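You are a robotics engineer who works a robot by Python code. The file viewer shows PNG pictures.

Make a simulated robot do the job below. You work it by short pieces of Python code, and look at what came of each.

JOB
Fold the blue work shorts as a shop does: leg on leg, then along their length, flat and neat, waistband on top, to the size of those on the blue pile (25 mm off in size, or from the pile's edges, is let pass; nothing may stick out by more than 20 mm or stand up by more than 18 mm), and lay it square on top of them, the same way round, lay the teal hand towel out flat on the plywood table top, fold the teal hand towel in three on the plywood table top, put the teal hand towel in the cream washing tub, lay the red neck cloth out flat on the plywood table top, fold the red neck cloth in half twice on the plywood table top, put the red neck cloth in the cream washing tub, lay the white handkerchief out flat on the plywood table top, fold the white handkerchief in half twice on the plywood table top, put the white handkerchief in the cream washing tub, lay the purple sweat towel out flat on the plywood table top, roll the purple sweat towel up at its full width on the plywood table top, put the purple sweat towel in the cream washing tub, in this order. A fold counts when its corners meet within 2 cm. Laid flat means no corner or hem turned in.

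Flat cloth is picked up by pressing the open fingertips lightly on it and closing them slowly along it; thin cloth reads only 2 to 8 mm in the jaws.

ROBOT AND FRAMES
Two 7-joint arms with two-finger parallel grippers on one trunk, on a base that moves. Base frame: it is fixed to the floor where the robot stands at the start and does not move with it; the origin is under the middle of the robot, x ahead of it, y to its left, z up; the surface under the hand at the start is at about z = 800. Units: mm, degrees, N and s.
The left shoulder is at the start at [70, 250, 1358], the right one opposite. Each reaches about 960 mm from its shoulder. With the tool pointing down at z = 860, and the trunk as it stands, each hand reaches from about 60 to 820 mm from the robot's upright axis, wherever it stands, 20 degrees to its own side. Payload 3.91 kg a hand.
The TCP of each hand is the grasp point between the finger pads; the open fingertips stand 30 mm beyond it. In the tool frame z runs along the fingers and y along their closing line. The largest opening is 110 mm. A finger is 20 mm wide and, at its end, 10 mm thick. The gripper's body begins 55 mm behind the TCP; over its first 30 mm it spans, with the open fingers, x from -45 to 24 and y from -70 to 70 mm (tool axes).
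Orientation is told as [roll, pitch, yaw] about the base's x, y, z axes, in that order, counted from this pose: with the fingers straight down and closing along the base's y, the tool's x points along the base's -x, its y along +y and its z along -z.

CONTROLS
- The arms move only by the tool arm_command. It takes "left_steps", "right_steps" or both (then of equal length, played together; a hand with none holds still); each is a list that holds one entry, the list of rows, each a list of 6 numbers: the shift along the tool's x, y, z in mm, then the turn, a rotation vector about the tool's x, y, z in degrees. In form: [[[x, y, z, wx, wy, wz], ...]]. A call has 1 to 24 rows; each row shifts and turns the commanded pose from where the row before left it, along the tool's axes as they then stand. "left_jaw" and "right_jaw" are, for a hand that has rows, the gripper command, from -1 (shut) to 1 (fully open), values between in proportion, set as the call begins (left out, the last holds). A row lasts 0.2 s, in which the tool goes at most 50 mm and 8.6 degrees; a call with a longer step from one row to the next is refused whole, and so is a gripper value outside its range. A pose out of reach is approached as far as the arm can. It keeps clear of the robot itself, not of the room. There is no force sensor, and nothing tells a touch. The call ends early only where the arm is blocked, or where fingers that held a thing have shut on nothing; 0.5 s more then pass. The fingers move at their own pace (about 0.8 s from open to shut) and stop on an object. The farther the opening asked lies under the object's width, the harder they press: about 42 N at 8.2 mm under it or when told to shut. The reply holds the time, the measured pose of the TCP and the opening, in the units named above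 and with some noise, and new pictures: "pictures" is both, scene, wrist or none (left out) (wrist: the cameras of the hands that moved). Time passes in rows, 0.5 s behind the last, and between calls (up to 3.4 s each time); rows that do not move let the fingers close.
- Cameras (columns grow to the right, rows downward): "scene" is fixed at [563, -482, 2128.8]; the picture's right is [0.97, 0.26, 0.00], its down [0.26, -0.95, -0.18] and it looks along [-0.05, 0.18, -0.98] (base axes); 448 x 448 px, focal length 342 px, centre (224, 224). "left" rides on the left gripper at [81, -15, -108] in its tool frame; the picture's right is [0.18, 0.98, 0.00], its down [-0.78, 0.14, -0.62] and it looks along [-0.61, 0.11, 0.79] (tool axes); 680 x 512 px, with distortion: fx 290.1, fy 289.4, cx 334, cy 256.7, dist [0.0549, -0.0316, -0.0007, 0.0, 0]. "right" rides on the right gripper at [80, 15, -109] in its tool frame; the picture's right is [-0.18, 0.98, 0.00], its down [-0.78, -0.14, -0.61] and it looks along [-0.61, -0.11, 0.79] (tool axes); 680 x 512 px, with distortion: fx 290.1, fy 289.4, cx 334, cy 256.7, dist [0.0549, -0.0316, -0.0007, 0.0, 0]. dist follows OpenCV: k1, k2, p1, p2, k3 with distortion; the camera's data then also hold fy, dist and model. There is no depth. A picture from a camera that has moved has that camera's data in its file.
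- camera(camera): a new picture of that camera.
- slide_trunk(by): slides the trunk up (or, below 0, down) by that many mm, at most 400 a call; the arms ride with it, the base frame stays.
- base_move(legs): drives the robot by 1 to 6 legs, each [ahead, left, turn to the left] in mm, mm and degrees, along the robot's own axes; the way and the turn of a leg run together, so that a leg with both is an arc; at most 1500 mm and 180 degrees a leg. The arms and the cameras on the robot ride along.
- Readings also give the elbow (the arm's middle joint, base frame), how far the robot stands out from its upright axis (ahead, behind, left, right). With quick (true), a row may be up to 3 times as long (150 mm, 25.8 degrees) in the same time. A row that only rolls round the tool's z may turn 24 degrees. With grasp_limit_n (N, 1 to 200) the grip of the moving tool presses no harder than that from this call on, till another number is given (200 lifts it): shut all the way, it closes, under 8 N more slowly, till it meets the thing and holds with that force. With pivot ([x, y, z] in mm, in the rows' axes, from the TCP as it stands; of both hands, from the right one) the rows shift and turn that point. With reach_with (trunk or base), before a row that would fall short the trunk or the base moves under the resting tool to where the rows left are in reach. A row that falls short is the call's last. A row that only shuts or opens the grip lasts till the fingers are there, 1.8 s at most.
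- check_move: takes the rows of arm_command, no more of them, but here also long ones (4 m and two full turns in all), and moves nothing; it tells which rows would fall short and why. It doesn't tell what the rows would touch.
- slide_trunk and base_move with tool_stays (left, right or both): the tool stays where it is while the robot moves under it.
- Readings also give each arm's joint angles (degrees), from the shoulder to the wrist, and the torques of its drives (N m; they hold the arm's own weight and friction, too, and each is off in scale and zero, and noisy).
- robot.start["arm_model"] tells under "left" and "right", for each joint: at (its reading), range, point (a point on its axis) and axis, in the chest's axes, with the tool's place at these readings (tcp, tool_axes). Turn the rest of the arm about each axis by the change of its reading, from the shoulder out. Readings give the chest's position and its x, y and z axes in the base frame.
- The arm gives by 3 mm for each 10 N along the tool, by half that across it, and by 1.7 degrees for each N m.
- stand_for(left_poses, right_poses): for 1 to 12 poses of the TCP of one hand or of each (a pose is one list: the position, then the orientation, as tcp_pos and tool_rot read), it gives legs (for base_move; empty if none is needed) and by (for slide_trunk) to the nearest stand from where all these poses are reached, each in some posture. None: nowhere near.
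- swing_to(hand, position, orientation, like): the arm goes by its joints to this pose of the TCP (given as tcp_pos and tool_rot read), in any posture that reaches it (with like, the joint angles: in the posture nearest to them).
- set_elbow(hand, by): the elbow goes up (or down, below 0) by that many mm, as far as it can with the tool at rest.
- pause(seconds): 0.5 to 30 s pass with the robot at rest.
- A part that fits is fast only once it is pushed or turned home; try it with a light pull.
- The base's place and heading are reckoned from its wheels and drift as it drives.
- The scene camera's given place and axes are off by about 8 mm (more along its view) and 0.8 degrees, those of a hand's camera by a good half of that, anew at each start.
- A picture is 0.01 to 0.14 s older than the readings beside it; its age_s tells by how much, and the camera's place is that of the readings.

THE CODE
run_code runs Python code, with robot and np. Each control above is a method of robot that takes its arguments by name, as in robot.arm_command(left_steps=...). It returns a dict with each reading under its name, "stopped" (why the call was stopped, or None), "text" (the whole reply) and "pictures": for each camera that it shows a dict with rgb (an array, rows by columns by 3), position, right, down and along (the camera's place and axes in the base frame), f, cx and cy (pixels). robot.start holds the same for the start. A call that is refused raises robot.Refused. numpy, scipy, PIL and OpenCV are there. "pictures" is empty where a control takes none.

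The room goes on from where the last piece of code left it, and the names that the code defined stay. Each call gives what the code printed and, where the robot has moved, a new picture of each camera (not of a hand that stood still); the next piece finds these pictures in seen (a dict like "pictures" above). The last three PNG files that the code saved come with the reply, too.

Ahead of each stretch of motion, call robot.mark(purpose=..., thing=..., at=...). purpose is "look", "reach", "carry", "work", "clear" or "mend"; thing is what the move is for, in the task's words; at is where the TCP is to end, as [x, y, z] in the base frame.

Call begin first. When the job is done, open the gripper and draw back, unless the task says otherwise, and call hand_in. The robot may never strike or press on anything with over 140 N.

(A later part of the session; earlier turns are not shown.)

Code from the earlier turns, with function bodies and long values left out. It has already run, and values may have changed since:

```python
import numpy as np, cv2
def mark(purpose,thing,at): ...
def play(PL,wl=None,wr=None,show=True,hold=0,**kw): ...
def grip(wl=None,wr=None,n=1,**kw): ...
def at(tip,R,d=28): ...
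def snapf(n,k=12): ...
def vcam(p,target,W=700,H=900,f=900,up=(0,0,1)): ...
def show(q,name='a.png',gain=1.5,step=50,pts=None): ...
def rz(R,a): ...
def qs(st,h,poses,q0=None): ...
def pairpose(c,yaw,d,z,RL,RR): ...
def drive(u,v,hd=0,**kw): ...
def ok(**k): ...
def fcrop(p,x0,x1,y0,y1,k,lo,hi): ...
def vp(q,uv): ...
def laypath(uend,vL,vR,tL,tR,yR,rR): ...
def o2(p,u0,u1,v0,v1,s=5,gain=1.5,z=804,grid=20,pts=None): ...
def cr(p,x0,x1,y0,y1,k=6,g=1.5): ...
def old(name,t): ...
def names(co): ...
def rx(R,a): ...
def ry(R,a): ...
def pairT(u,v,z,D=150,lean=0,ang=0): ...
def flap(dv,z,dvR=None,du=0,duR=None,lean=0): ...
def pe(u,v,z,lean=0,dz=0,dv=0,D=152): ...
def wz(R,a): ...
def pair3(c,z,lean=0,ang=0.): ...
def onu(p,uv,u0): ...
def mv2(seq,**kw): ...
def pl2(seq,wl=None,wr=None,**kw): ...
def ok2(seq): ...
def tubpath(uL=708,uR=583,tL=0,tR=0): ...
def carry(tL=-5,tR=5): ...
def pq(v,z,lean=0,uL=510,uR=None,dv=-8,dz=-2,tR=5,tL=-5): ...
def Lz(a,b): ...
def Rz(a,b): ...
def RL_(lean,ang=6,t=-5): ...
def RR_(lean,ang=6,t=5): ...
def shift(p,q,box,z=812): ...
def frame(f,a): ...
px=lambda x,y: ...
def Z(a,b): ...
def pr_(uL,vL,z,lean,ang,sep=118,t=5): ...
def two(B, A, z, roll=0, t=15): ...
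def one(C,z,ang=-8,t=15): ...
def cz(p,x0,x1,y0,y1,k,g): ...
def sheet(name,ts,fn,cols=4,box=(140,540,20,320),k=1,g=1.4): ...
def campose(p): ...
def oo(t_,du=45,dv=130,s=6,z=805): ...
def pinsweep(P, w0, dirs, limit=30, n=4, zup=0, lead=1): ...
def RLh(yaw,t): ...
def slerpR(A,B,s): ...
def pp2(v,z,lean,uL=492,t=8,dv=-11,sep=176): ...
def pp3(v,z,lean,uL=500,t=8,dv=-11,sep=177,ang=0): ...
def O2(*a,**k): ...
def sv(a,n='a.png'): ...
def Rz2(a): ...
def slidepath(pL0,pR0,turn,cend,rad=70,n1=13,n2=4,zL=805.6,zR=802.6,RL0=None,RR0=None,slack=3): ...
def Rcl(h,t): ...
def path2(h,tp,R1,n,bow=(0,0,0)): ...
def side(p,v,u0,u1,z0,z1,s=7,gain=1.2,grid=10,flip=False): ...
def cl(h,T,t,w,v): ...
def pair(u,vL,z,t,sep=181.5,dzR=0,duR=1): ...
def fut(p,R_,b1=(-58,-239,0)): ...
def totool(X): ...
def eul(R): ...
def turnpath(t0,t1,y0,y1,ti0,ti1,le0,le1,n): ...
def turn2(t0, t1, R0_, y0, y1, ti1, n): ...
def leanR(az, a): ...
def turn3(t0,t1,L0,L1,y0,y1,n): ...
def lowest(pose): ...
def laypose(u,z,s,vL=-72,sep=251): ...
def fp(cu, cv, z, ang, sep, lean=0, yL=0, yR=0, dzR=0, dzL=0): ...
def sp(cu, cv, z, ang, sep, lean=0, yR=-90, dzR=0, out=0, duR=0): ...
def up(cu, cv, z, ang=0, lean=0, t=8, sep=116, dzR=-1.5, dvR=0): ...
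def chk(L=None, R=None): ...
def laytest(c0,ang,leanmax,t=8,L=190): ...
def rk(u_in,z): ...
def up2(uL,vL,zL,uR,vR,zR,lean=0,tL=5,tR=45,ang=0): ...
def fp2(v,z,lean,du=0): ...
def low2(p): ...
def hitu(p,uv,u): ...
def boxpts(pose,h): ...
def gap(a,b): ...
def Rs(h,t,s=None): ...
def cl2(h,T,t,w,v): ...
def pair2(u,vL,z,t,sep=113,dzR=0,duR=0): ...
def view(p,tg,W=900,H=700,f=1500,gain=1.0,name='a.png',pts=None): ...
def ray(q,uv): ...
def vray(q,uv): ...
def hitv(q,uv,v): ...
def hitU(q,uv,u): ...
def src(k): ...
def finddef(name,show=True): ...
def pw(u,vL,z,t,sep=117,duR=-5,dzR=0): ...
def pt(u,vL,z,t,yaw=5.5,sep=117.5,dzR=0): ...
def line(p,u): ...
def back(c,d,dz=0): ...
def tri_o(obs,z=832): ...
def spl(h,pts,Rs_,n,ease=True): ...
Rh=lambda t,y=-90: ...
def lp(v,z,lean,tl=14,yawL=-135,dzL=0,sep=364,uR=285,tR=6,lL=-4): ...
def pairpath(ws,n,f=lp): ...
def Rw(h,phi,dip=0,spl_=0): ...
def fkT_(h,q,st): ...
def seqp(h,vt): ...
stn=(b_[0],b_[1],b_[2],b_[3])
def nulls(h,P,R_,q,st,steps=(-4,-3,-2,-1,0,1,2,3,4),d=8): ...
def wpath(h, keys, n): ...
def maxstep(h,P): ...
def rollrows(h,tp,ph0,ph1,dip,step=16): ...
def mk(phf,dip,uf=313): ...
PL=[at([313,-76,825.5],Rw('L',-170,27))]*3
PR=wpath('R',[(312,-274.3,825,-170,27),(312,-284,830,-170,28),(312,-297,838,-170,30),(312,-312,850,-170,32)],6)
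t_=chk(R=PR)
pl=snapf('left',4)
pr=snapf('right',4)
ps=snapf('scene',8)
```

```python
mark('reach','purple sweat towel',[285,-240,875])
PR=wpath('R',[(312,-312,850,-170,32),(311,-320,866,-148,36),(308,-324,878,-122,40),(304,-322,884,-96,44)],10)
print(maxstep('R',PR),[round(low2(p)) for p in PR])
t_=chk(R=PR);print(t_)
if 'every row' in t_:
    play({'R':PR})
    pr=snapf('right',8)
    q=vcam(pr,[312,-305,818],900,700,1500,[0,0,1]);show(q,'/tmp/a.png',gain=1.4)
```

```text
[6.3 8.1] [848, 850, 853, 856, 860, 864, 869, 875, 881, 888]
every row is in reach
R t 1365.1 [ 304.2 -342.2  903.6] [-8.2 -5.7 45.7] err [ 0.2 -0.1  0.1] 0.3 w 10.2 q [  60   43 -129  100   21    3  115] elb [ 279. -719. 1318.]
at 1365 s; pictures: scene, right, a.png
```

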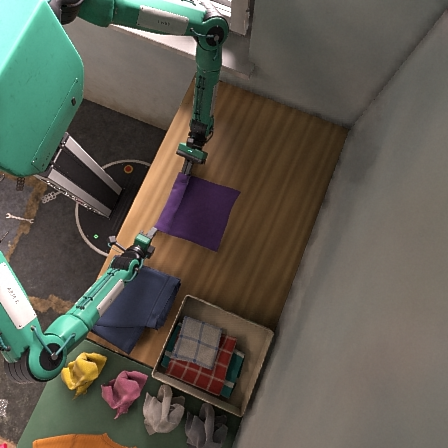

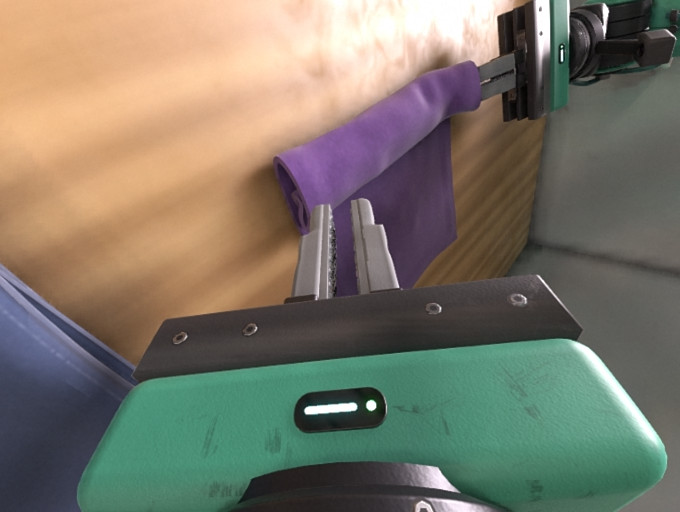

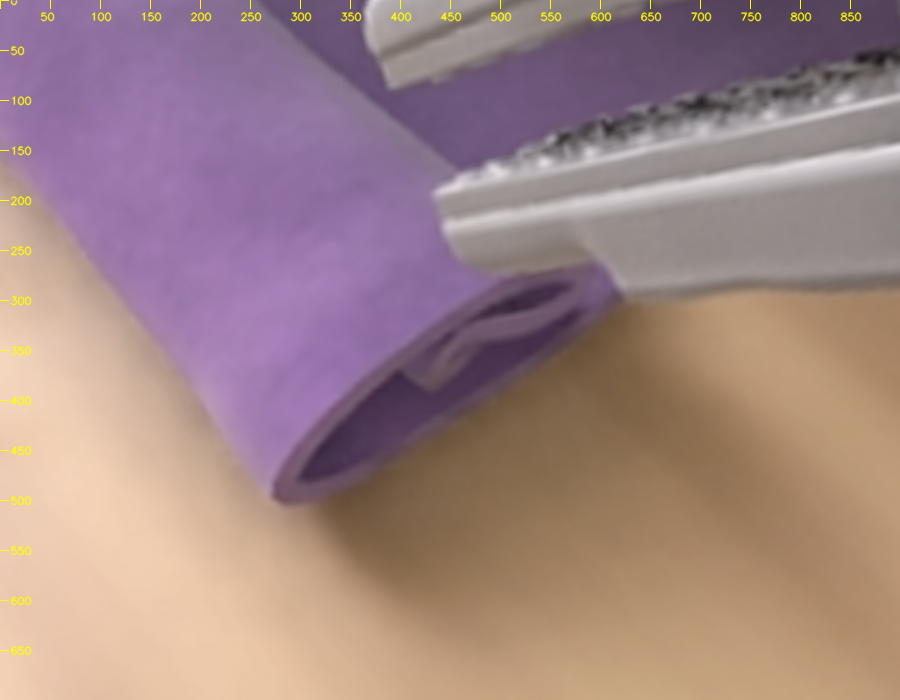

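```python
print(finddef('side'))
for v_ in (-303,):
    s=side(pr,v_,260,380,790,860)
```

```text
[('code434', "def side(p,v,u0,u1,z0,z1,s=7,gain=1.2,grid=10,flip=False):\n    U,Z=np.meshgrid(u0+np.arange(int((u1-u0)*s))/s,z1-np.arange(int((z1-z0)*s))/s)\n    P=np.stack([U,np.full_like(U,v),Z],-1);uv=proj(p,P).astype(np.float32)\n    im=cv2.remap(p['rgb'],uv[...,0],uv[...,1],cv2.INTER_CUBIC);im=np.ascontiguousarray((255*(im/255.)**(1/gain)).astype(np.uint8))\n    ov=im.copy()\n    for u in range(int(np.ceil(u0/grid))*grid,int(u1),grid): cv2.line(ov,(int((u-u0)*s),0),(int((u-u0)*s),im.shape[0]),(255,255,255),1)\n    for z in range(int(np.ceil(z0/grid))*grid,int(z1),grid): cv2.line(ov,(0,int((z1-z)*s)),(im.shape[1],int((z1-z)*s)),(255,255,255),1)\n    im=cv2.addWeighted(im,.8,ov,.2,0)\n    for u in range(int(np.ceil(u0/grid))*grid,int(u1),grid): cv2.putText(im,str(u),(int((u-u0)*s)+2,12),0,.4,(255,255,0),1,cv2.LINE_AA)\n    for z in range(int(np.ceil(z0/grid))*grid,int(z1),grid): cv2.putText(im,str(z),(2,int((z1-z)*s)-2),0,.4,(255,255,0),1,cv2.LINE_AA)\n    return im\n")]
at 1365 s; pictures: none, as the robot has not moved
```

```python
sv(np.vstack([side(pr,-302,260,380,790,850,gain=1.5),side(pr,-306,260,380,790,850,gain=1.5)]),'a.png')
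```

```text
at 1365 s; pictures: a.png
```

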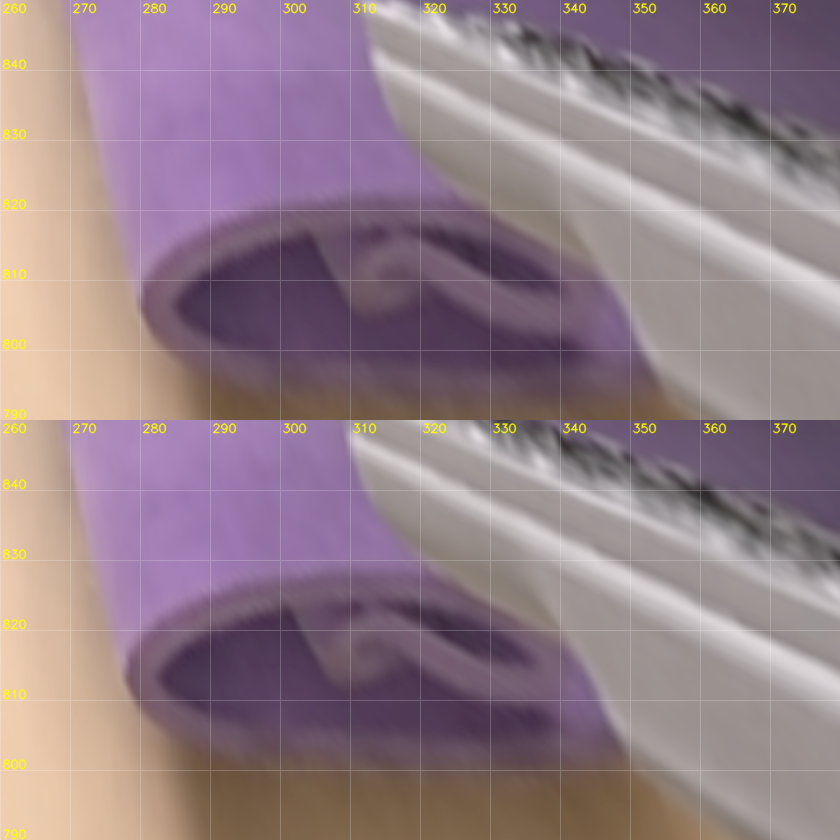

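```python
mark('reach','purple sweat towel',[310,-300,832])
P1=wpath('R',[(304,-322,884,-96,44),(306,-308,891,-87,36),(308,-298,893,-76,29)],3)
P2=rollrows('R',[308,-298,893],-76,152,29,21)
P3=wpath('R',[(308,-298,893,152,29),(309,-290,880,167,29),(310,-283,862,180,30)],4)
PR=P1+P2+P3
print(len(PR),maxstep('R',P1),[round(low2(p)) for p in PR])
t_=chk(R=PR);print(t_)
if 'every row' in t_:
    play({'R':PR},None,78)
    pr=snapf('right',8);pl=snapf('left',4)
    a=O2(pr,250,390,-340,-200,s=5,z=815,gain=1.3,grid=10)
```

```text
18 [8.9 8.8] [886, 878, 869, 871, 881, 873, 866, 869, 874, 869, 872, 862, 861, 870, 869, 868, 867, 865]
every row is in reach
Traceback (most recent call last):
  File "code657", line 9, in <module>
    play({'R':PR},None,78)
    ~~~~^^^^^^^^^^^^^^^^^^
Refused: row 3 steps farther than a row can; nothing moved
at 1365 s; pictures: scene
```

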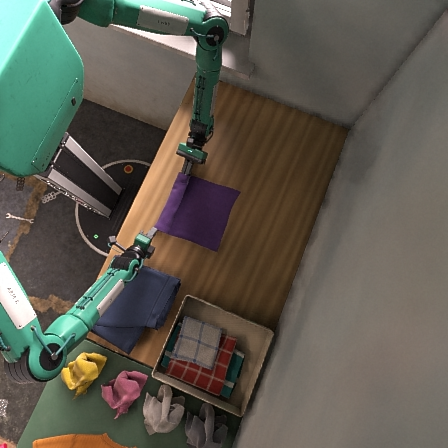

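```python
P1=wpath('R',[(304,-322,884,-96,44),(306,-308,891,-88,36),(308,-298,893,-78,29)],3)
P2=rollrows('R',[308,-298,893],-78,152,29,21)
PR=P1+P2+P3
print(len(PR),maxstep('R',P1))
t_=chk(R=PR);print(t_)
if 'every row' in t_:
    play({'R':PR},None,78)
    pr=snapf('right',8);pl=snapf('left',4)
    a=O2(pr,250,390,-340,-200,s=5,z=815,gain=1.3,grid=10)
```

```text
18 [8.9 8.3]
every row is in reach
R t 1369.0 [ 310.2 -306.4  875.6] [-89.7 -60.2   0. ] err [ 0.2  0.8 -0.4] 0.4 w 78.1 q [  13   40  -66   88  -65   34 -102] elb [ 104. -703. 1176.]
at 1369 s; pictures: scene, right, _o.png
```

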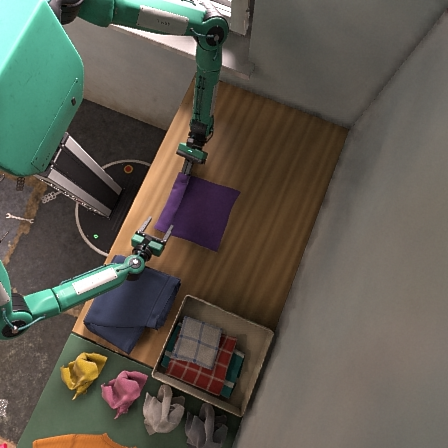

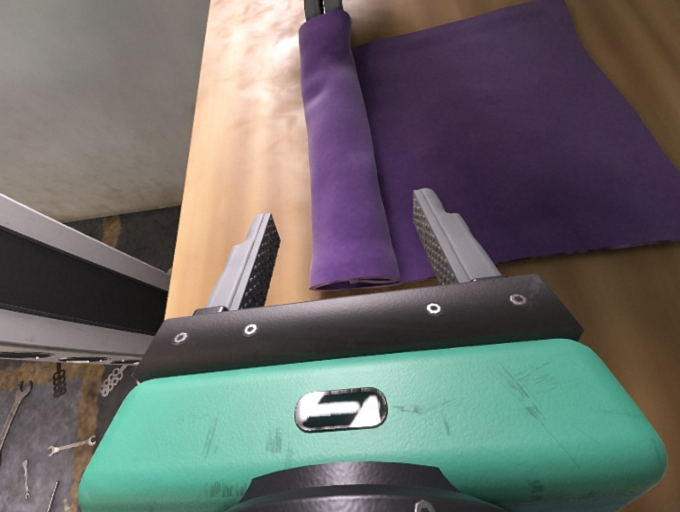

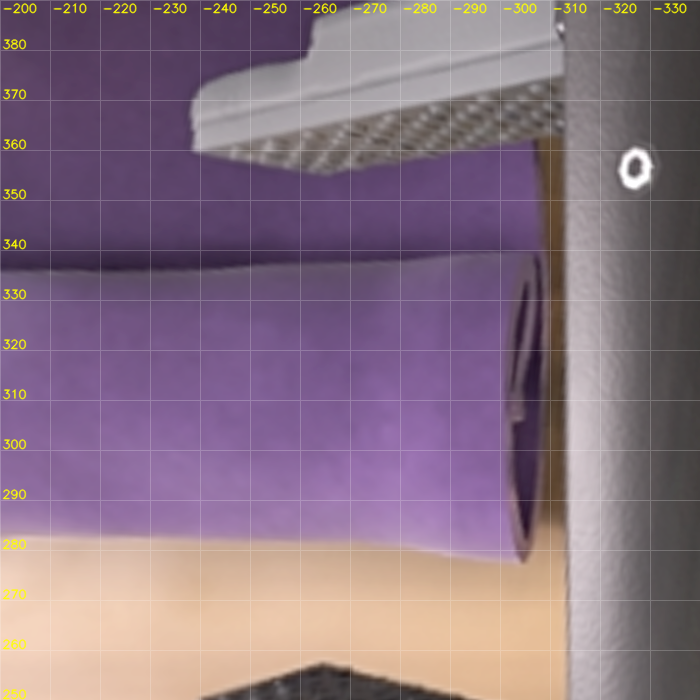

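```python
PR=path2('R',[309.5,-274,817.5],Rw('R',180,30),4)
t_=chk(R=PR);print(t_)
if 'every row' in t_:
    play({'R':PR})
    grip(wr=30,n=1)
    pr=snapf('right',8);pl=snapf('left',4)
    sv(np.hstack([cr(pl,190,490,0,310,2,1.6),cr(pr,190,490,0,310,2,1.2)]),'a.png')
```

```text
every row is in reach
R t 1370.2 [ 308.9 -297.6  832. ] [-89.7 -60.2  -0.1] err [-0.6  0.6  0.5] 0.4 w 78.1 q [  12   35  -64   78  -63   36 -109] elb [ 100. -673. 1152.]
R t 1375.4 [ 308.9 -298.   831.9] [-90.  -60.2  -0.2] err [-0.6  0.2  0.4] 0.3 w 30.4 q [  12   35  -64   78  -63   36 -109] elb [ 100. -673. 1152.]
at 1375 s; pictures: scene, right, a.png
```

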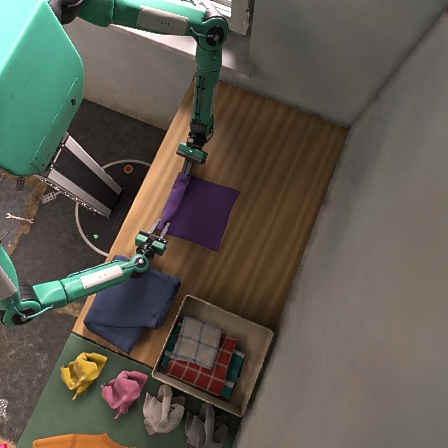

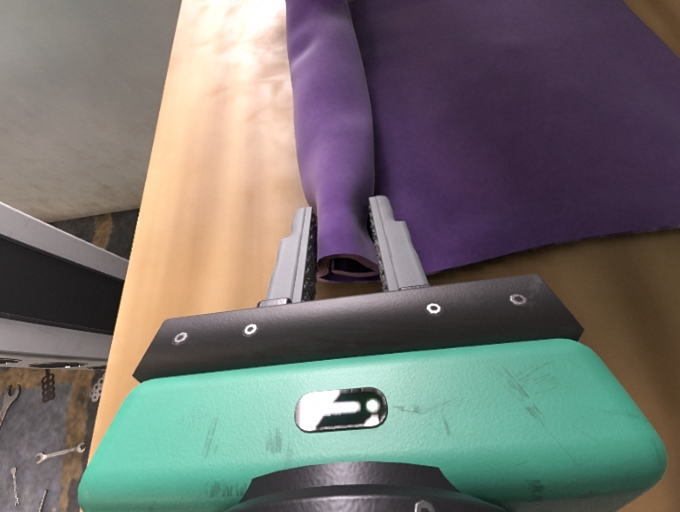

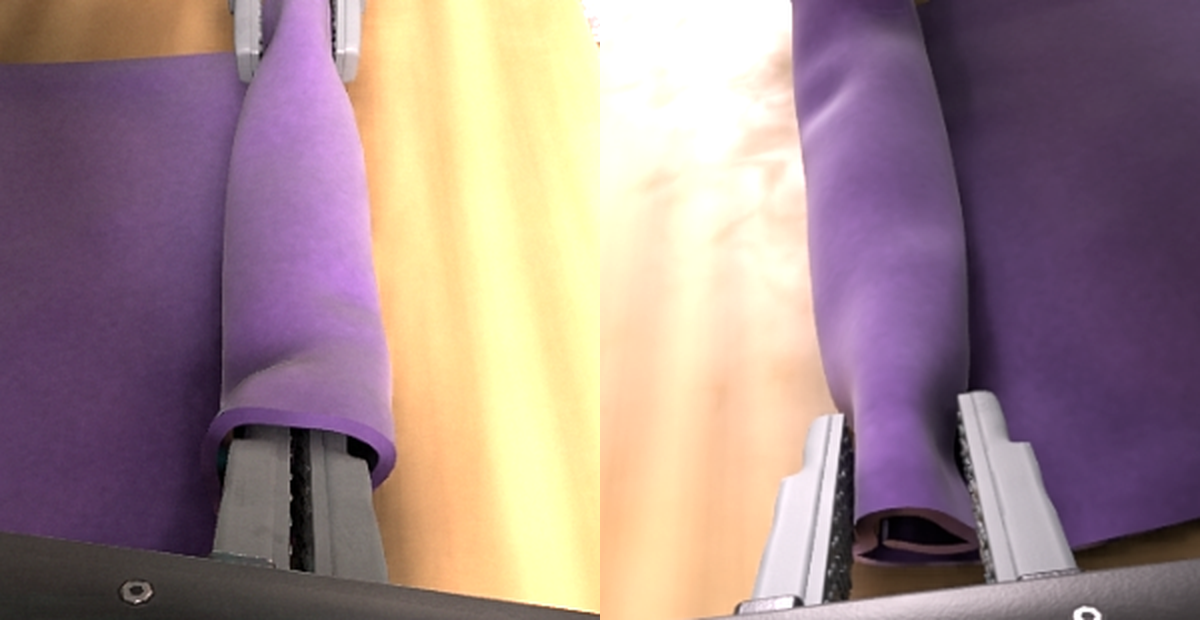

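```python
pr=snapf('right',16)
a=cr(pr,295,405,225,300,9,1.8)
b=side(pr,-307,270,350,795,870,s=9,gain=1.8)
sv(np.hstack([a[:675],b[:675]]),'a.png')
```

```text
at 1375 s; pictures: a.png
```

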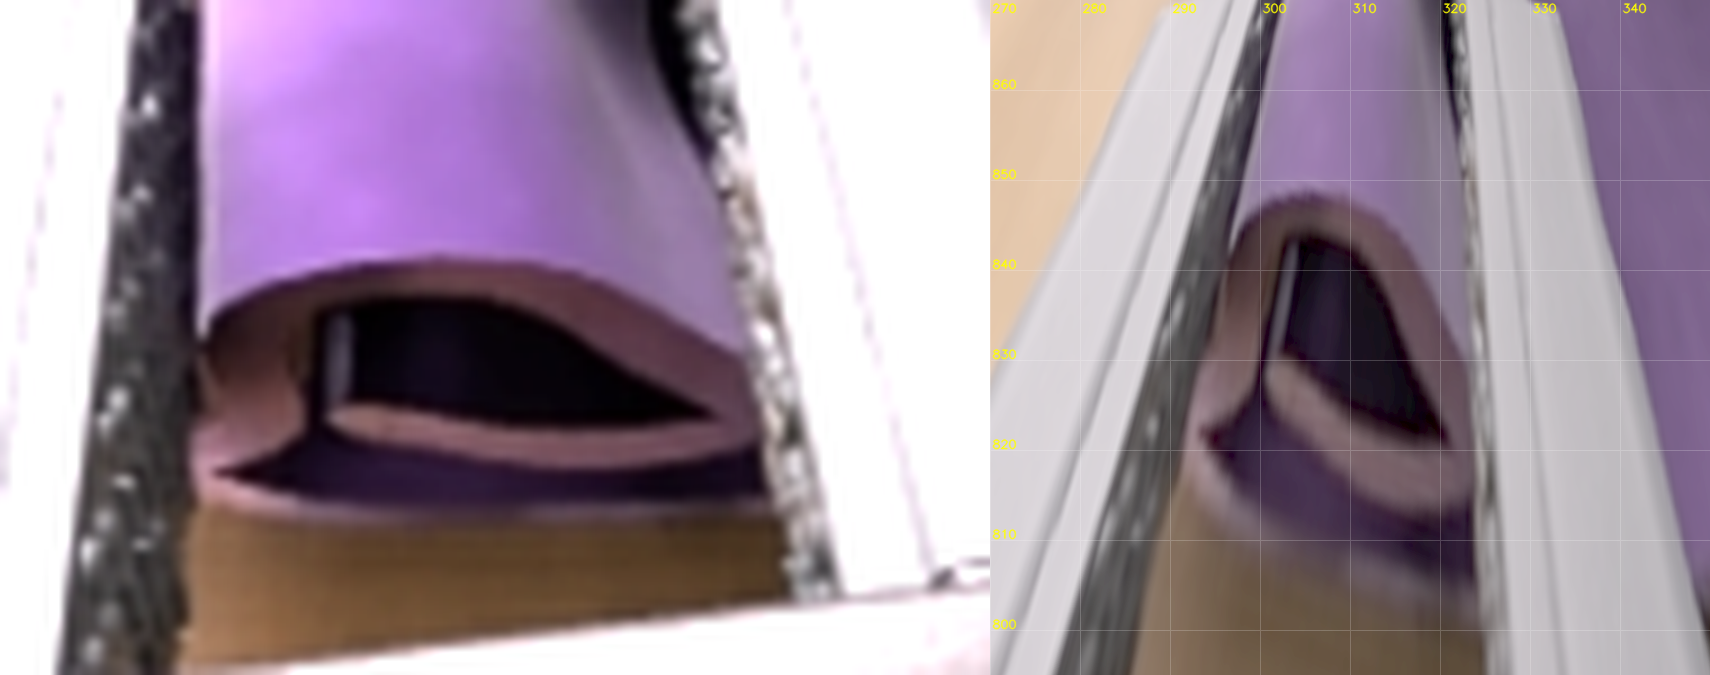

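```python
grip(wr=0,n=1)
pr=snapf('right',12);pl=snapf('left',4)
a=cr(pr,280,400,190,300,6,1.5)
b=cr(pl,280,400,0,110,6,1.6)
sv(np.hstack([a,b]),'a.png')
```

```text
R t 1376.9 [ 309.1 -297.6  832.3] [-90.1 -60.   -0.3] err [-0.4  0.6  0.8] 0.3 w 11.8 q [  12   35  -64   79  -63   36 -108] elb [ 101. -673. 1152.]
at 1377 s; pictures: scene, right, a.png
```

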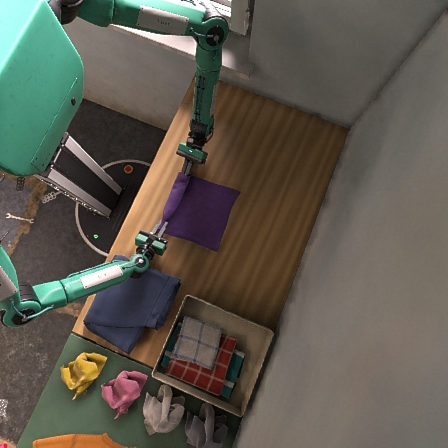

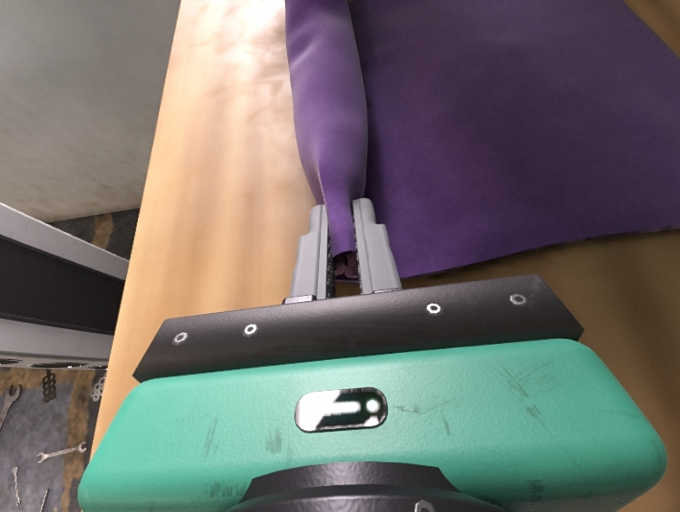

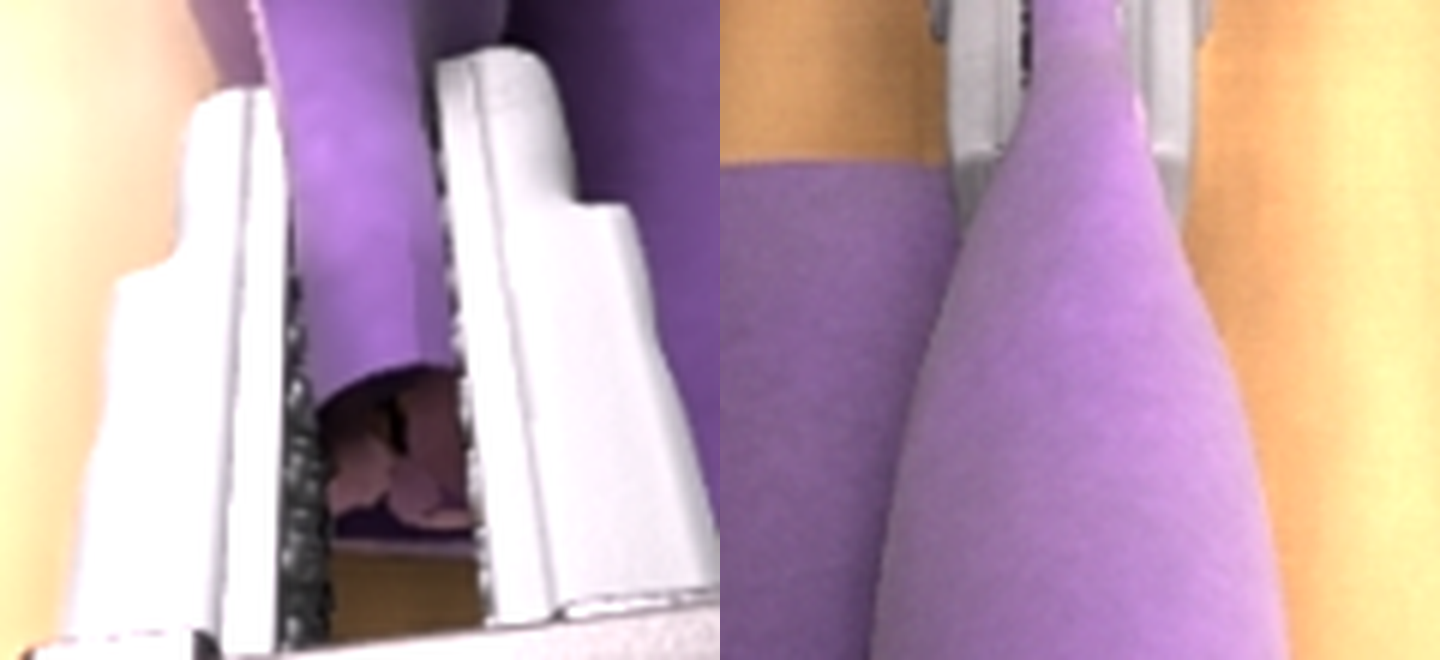

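```python
mark('work','purple sweat towel',[313,-12,866])
grip(wl=10.5,n=1)
PL=wpath('L',[(313,-76,825.5,-170,27),(313,-66,830.5,-170,28),(313,-52,838.5,-169,29),(313,-37,851,-166,30)],6)
t_=chk(L=PL);print(t_,[round(low2(p)) for p in PL])
if 'every row' in t_:
    play({'L':PL})
pl=snapf('left',6); pr=snapf('right',4)
sv(np.hstack([cr(pl,190,490,0,310,2,1.6),cr(pr,190,490,0,310,2,1.2)]),'a.png')
```

```text
L t 1377.5 [313.5 -51.6 838.5] [ 85.5 -62.8  -9.1] err [ 0.5 -0.6  0.3] 0.2 w 10.2 q [  54   34 -139   76   42   39  171] elb [ 289.  254. 1270.]
every row is in reach [816, 820, 824, 828, 834, 840]
L t 1379.2 [313.3 -13.1 865.6] [ 82.6 -59.1 -11.8] err [ 0.3 -0.4  0.6] 0.4 w 10.2 q [  59   39 -141   83   39   36  169] elb [ 288.  286. 1307.]
at 1379 s; pictures: scene, left, a.png
```

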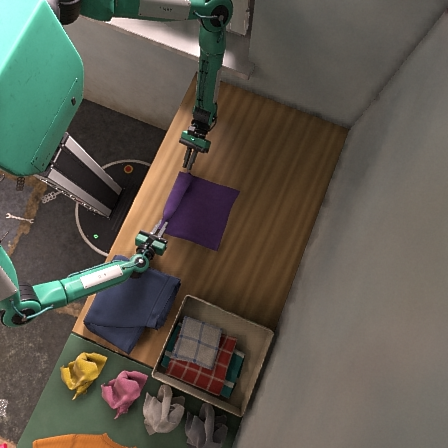

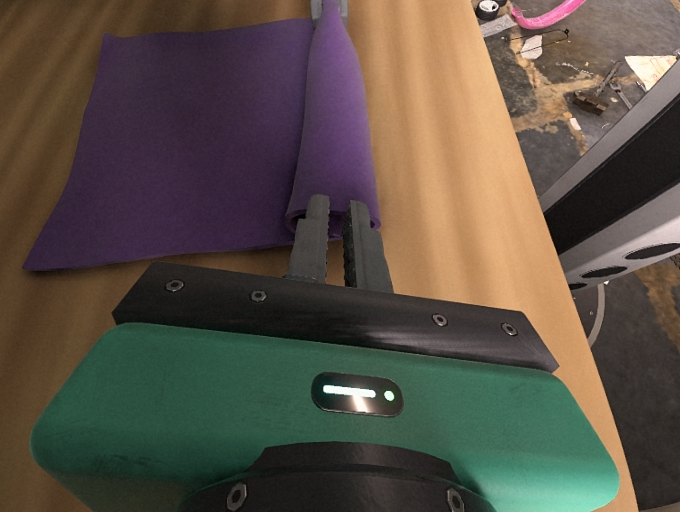

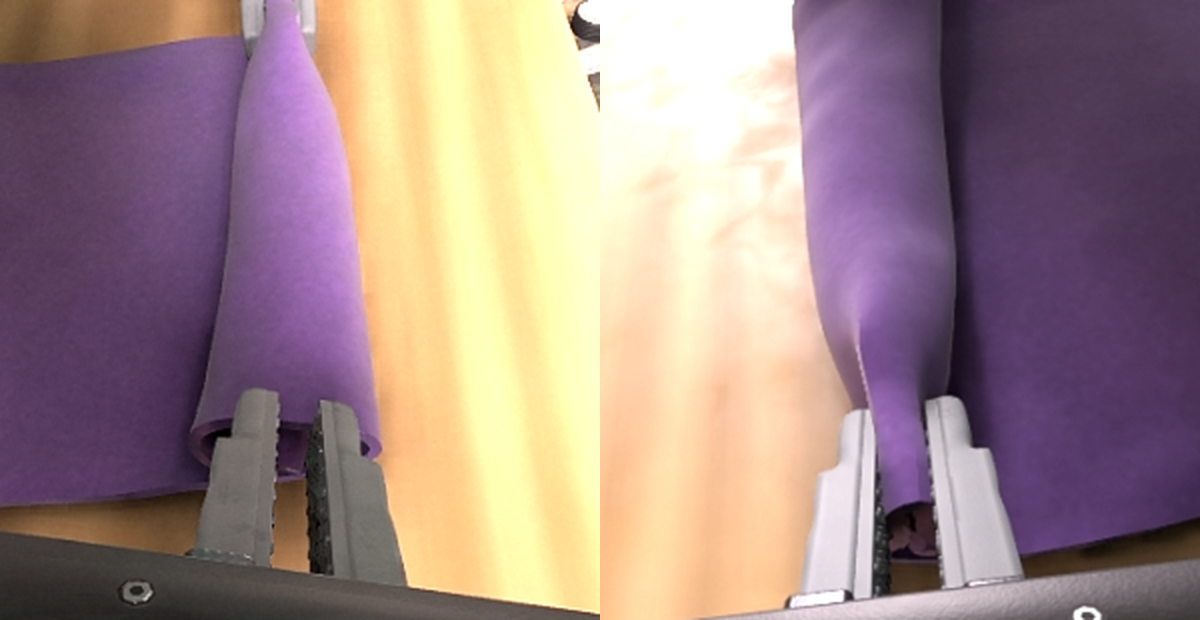

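```python
mark('reach','purple sweat towel',[312,-45,876])
P1=wpath('L',[(313,-37,851,-166,30),(313,-48,875,-154,30),(312,-72,890,-142,29)],3)
P2=rollrows('L',[312,-72,890],-142,152,29,21.1)
P3=wpath('L',[(312,-72,890,152,29),(312,-70,880,167,29),(312,-68,866,180,30)],4)
PL=P1+P2+P3
print(len(PL),maxstep('L',P1),[round(low2(p)) for p in PL])
t_=chk(L=PL);print(t_)
if 'every row' in t_:
    play({'L':PL[:9]},None,None)
    play({'L':PL[9:]},80,None)
    pl=snapf('left',10)
    a=O2(pl,250,390,-140,0,s=5,z=815,gain=1.8,grid=10)
    b=side(pl,-42,265,365,795,860,s=7,gain=2.0)
    sv(b,'a.png')
```

```text
21 [19.7  8. ] [851, 858, 862, 857, 863, 866, 867, 871, 864, 866, 877, 871, 866, 869, 859, 858, 867, 868, 868, 869, 869]
every row is in reach
L t 1381.4 [311.8 -47.1 903.9] [-82.5  60.2 -13.9] err [-0.2  0.4  0.3] 0.4 w 10.2 q [  42   50 -106   91  -11   26   56] elb [ 200.  337. 1275.]
L t 1384.2 [311.7 -44.5 880.1] [ 89.9 -60.   -0.1] err [-0.3 -0.7  0.1] 0.2 w 79.7 q [  12   46  -62   87  -59   38 -109] elb [  90.  318. 1199.]
at 1384 s; pictures: scene, left, _o.png, a.png
```

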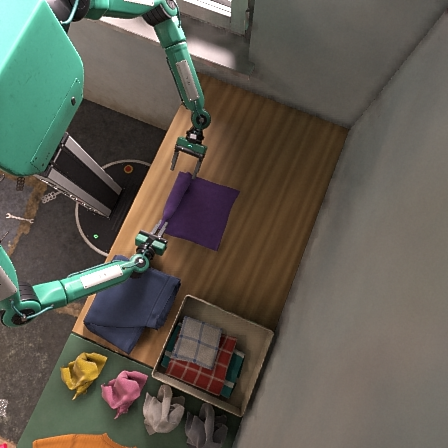

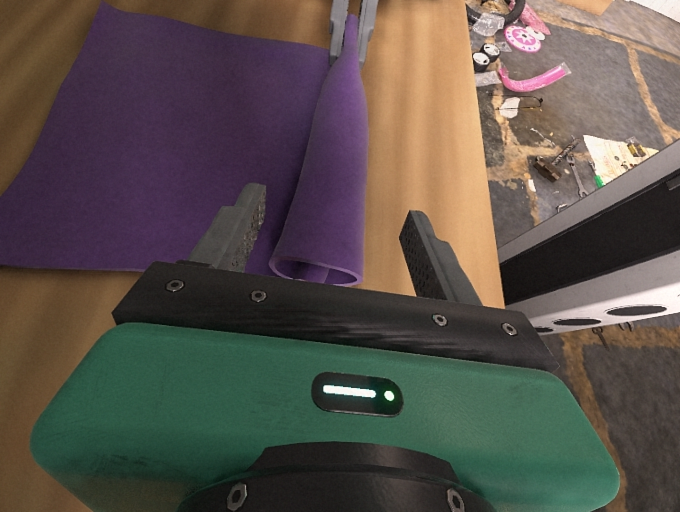

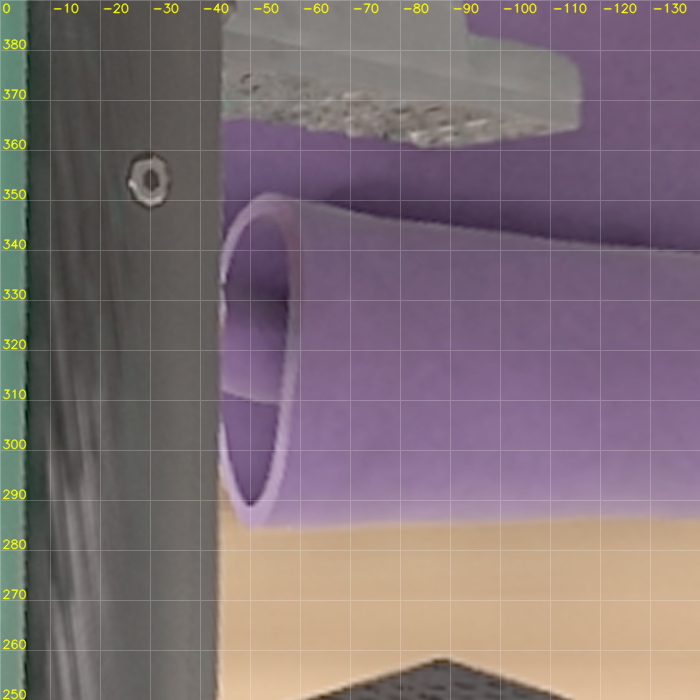

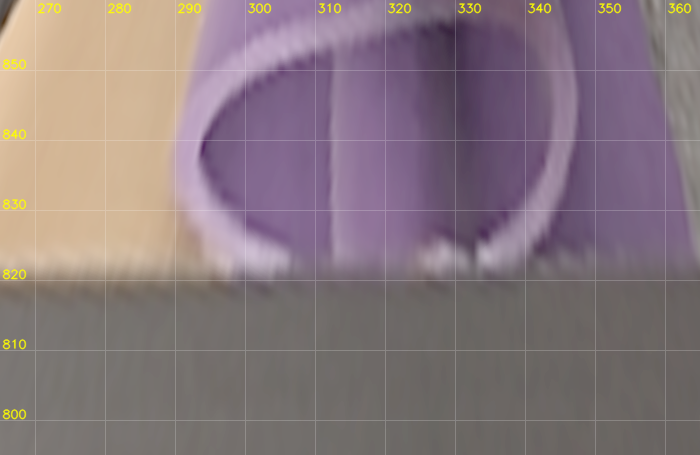

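```python
mark('reach','purple sweat towel',[316,-54,833])
PL=path2('L',[317,-78,819.5],Rw('L',180,30),4)
t_=chk(L=PL);print(t_)
if 'every row' in t_:
    play({'L':PL})
    play({'L':[at([315.5,-78,819.5],Rw('L',180,30)),at([314,-78,819.5],Rw('L',180,30)),at([314,-78,819.5],Rw('L',180,30))]},32,None)
    pl=snapf('left',12)
    a=cr(pl,280,400,200,300,7,2.0)
    sv(a,'a.png')
```

```text
every row is in reach
L t 1385.4 [316.3 -53.6 833.4] [ 89.9 -60.    0. ] err [-0.7  0.2 -0.1] 0.1 w 79.7 q [  12   40  -62   77  -56   41 -115] elb [  96.  286. 1172.]
L t 1386.4 [313.7 -54.  833.9] [ 89.9 -60.    0.1] err [-0.3 -0.3  0.4] 0.2 w 41.3 q [  11   40  -62   78  -56   40 -115] elb [  94.  288. 1172.]
at 1387 s; pictures: scene, left, a.png
```

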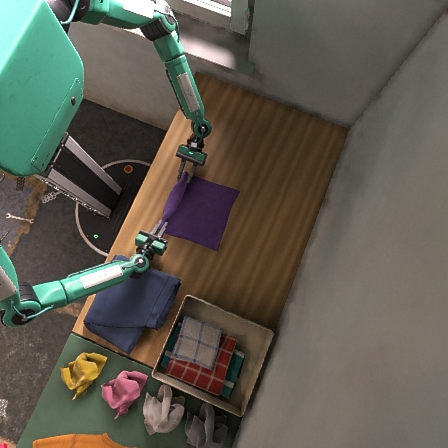

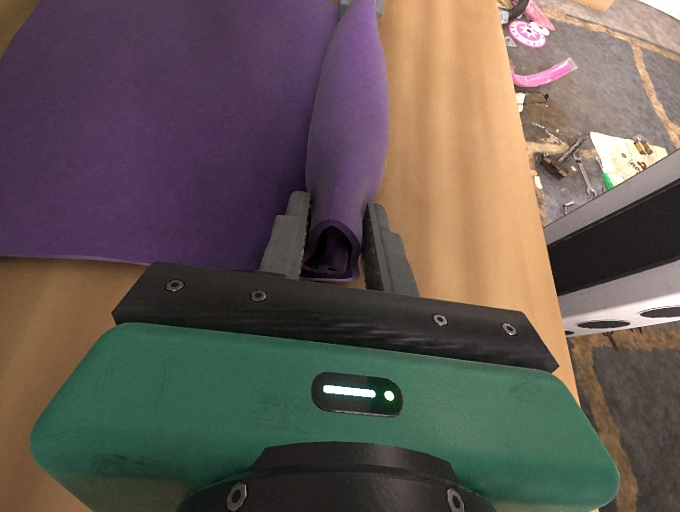

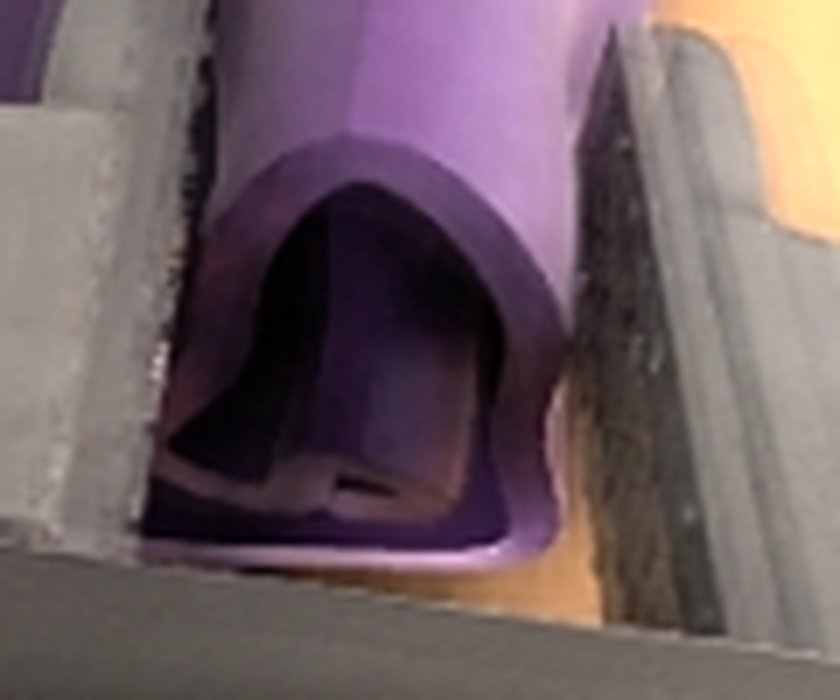

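```python
grip(wl=0,n=1)
pl=snapf('left',10); pr=snapf('right',6); ps=snapf('scene',8)
o=O2(ps,240,620,-380,20,s=2,z=825,gain=1.4,grid=20)
sv(np.hstack([cr(pl,260,420,130,310,4,1.9),cr(pr,260,420,130,310,4,1.3)]),'a.png')
```

```text
L t 1387.9 [314.3 -54.4 833.3] [ 89.9 -60.    0.1] err [ 0.3 -0.7 -0.2] 0.1 w 9.6 q [  11   40  -62   77  -57   41 -115] elb [  94.  287. 1171.]
at 1388 s; pictures: scene, left, _o.png, a.png
```

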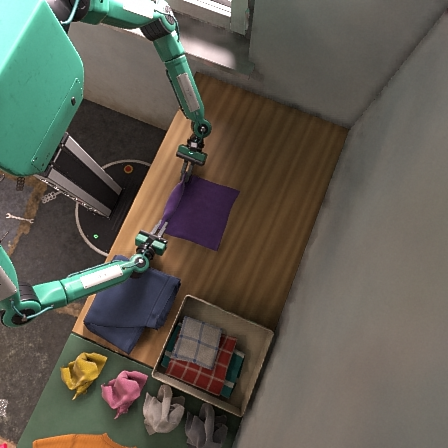

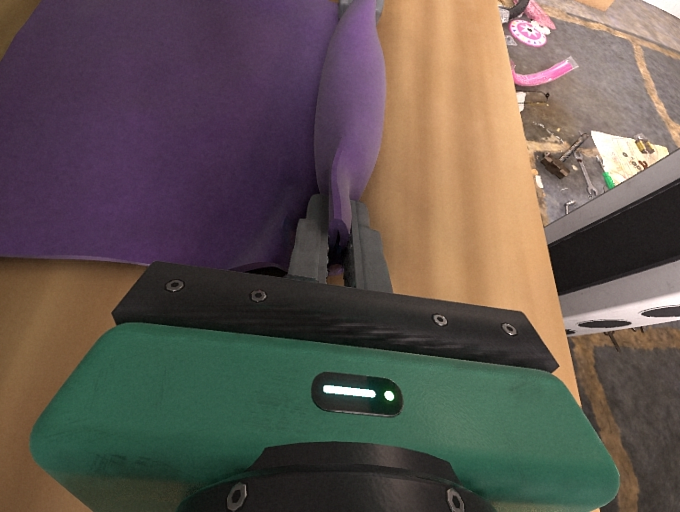

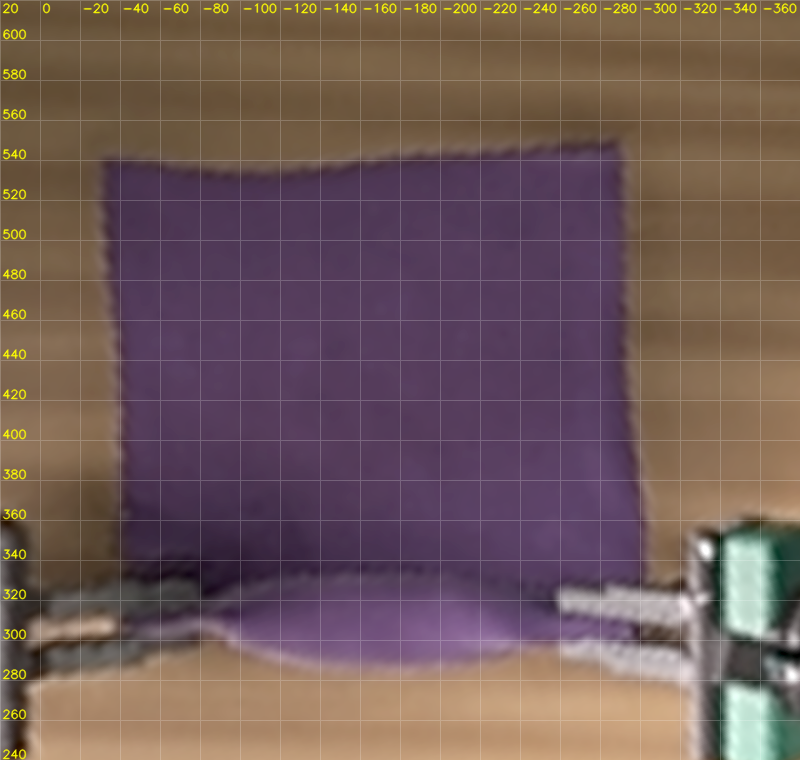

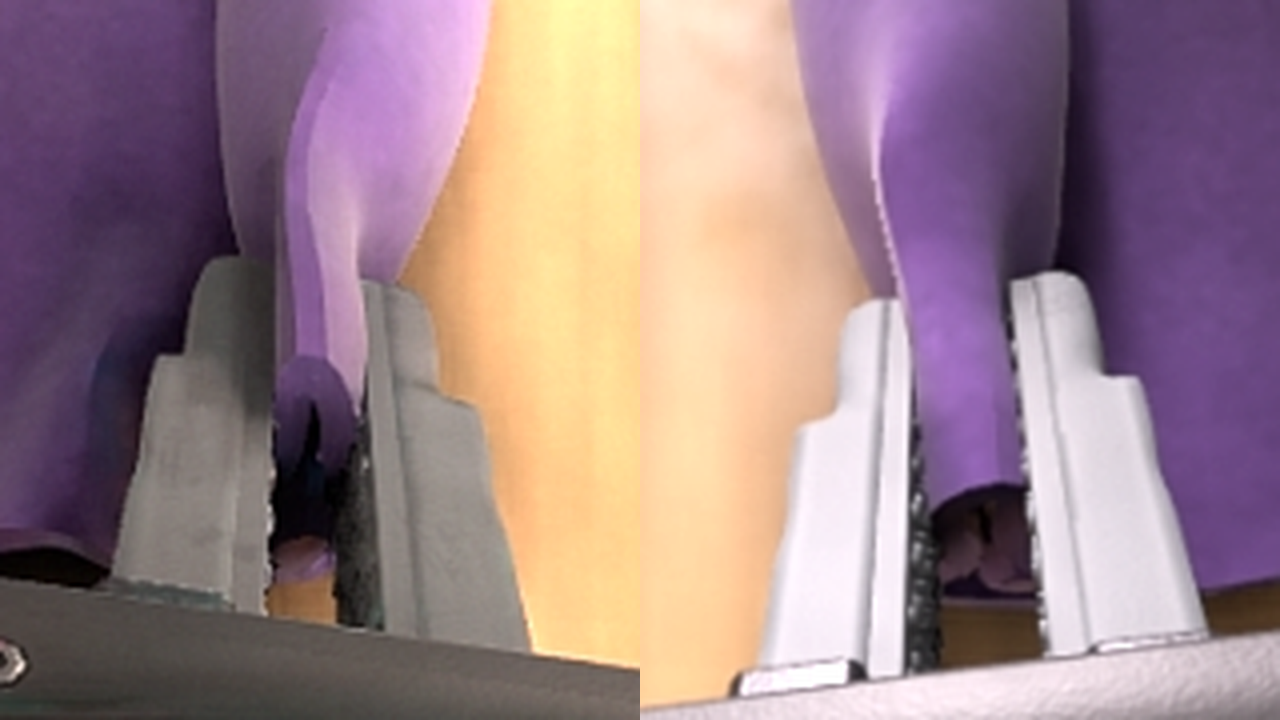

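```python
mark('work','purple sweat towel',[385,-51,948])
PL=wpath('L',[(314,-78,819.5,180,30),(326,-78,853,178,25),(355,-78.3,905,166,12),(385,-78.5,948,150,0)],9)
PR=wpath('R',[(309.5,-274,817.5,180,30),(322,-274,851,178,25),(352,-273.7,904,166,12),(383,-273.5,947,150,0)],9)
print(maxstep('L',PL),maxstep('R',PR),[round(low2(p)) for p in PR])
t_=chk(L=PL,R=PR);print(t_)
if 'every row' in t_:
    play({'L':PL,'R':PR})
    pl=snapf('left',4); pr=snapf('right',4)
    sv(np.hstack([cr(pl,190,490,0,310,2,1.6),cr(pr,190,490,0,310,2,1.2)]),'a.png')
```

```text
[19.4  7. ] [20.  7.] [827, 835, 843, 851, 857, 862, 866, 870, 872]
every row is in reach
L t 1390.3 [385.6 -52.  949.1] [ 89.9 -90.1  29.9] err [ 0.6 -1.5  1.1] 0.1 w 9.0 q [ 14  38 -54  72 -31  66 -98] elb [ 116.  275. 1168.]
R t 1390.3 [ 383.1 -300.   948.2] [-90. -90. -30.] err [0.1 1.5 1.2] 0.0 w 9.9 q [ 14  32 -53  74 -36  60 -95] elb [ 116. -658. 1147.]
at 1391 s; pictures: scene, right, left, a.png
```

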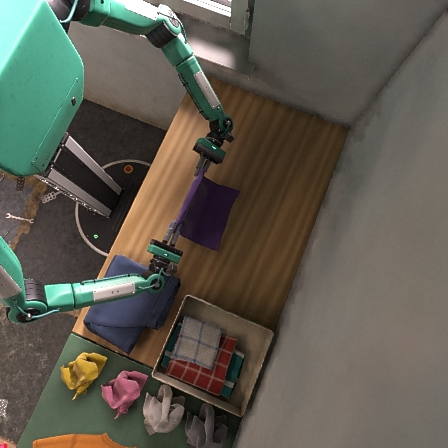

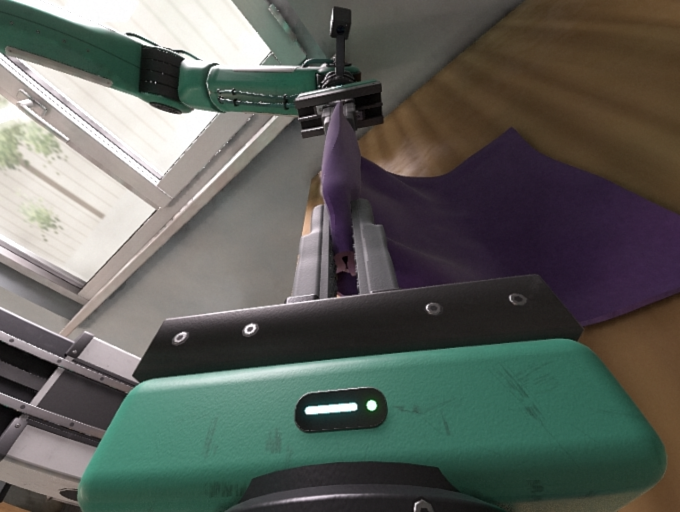

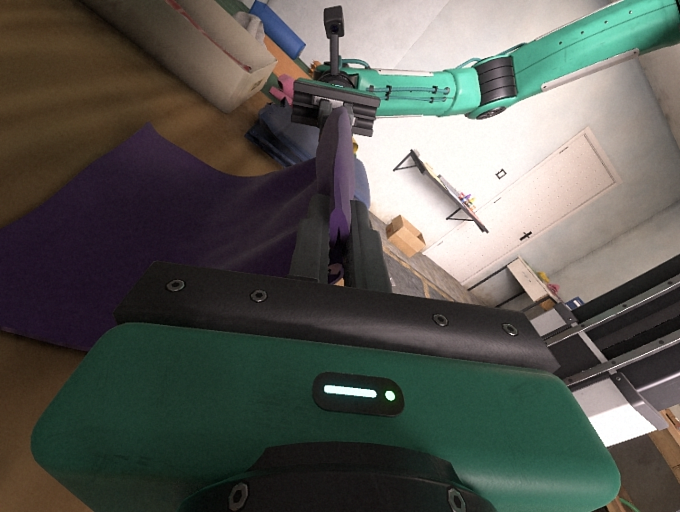

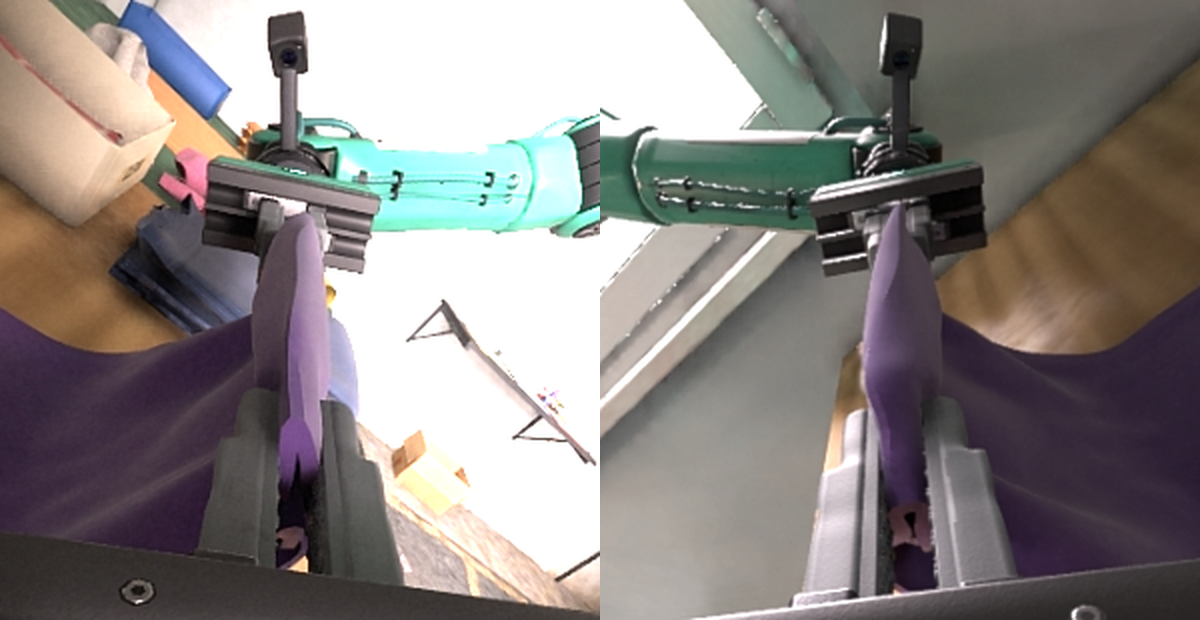

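```python
tL=[385,-79.5,948];tR=[383,-272.5,947.5]
PL=[at(tL,Rw('L',143,0))]+rollrows('L',tL,143,0,0); PR=[at(tR,Rw('R',143,0))]+rollrows('R',tR,143,0,0)
t_=chk(L=PL,R=PR);print(t_,min(low2(p) for p in PR))
if 'every row' in t_:
    play({'L':PL,'R':PR})
    pl=snapf('left',4); pr=snapf('right',4); ps=snapf('scene',8)
    o=O2(ps,280,600,-380,20,s=2,z=950,gain=1.4,grid=20)
    sv(np.hstack([cr(pl,190,490,0,310,2,1.8),cr(pr,190,490,0,310,2,1.5)]),'a.png')
```

```text
every row is in reach 844.4498558580825
L t 1393.0 [385.  -51.9 948.2] [-89.7  90.2   0. ] err [-0.  -0.4  0.2] 0.4 w 9.3 q [ 32  43 -86  72  -3  61  36] elb [ 186.  299. 1220.]
R t 1393.0 [ 382.5 -299.8  947.4] [90.  90.  -0.4] err [-0.5  0.7 -0.1] 0.4 w 7.7 q [ 32  38 -86  73  -4  55  36] elb [ 195. -688. 1202.]
at 1393 s; pictures: scene, right, left, _o.png, a.png
```

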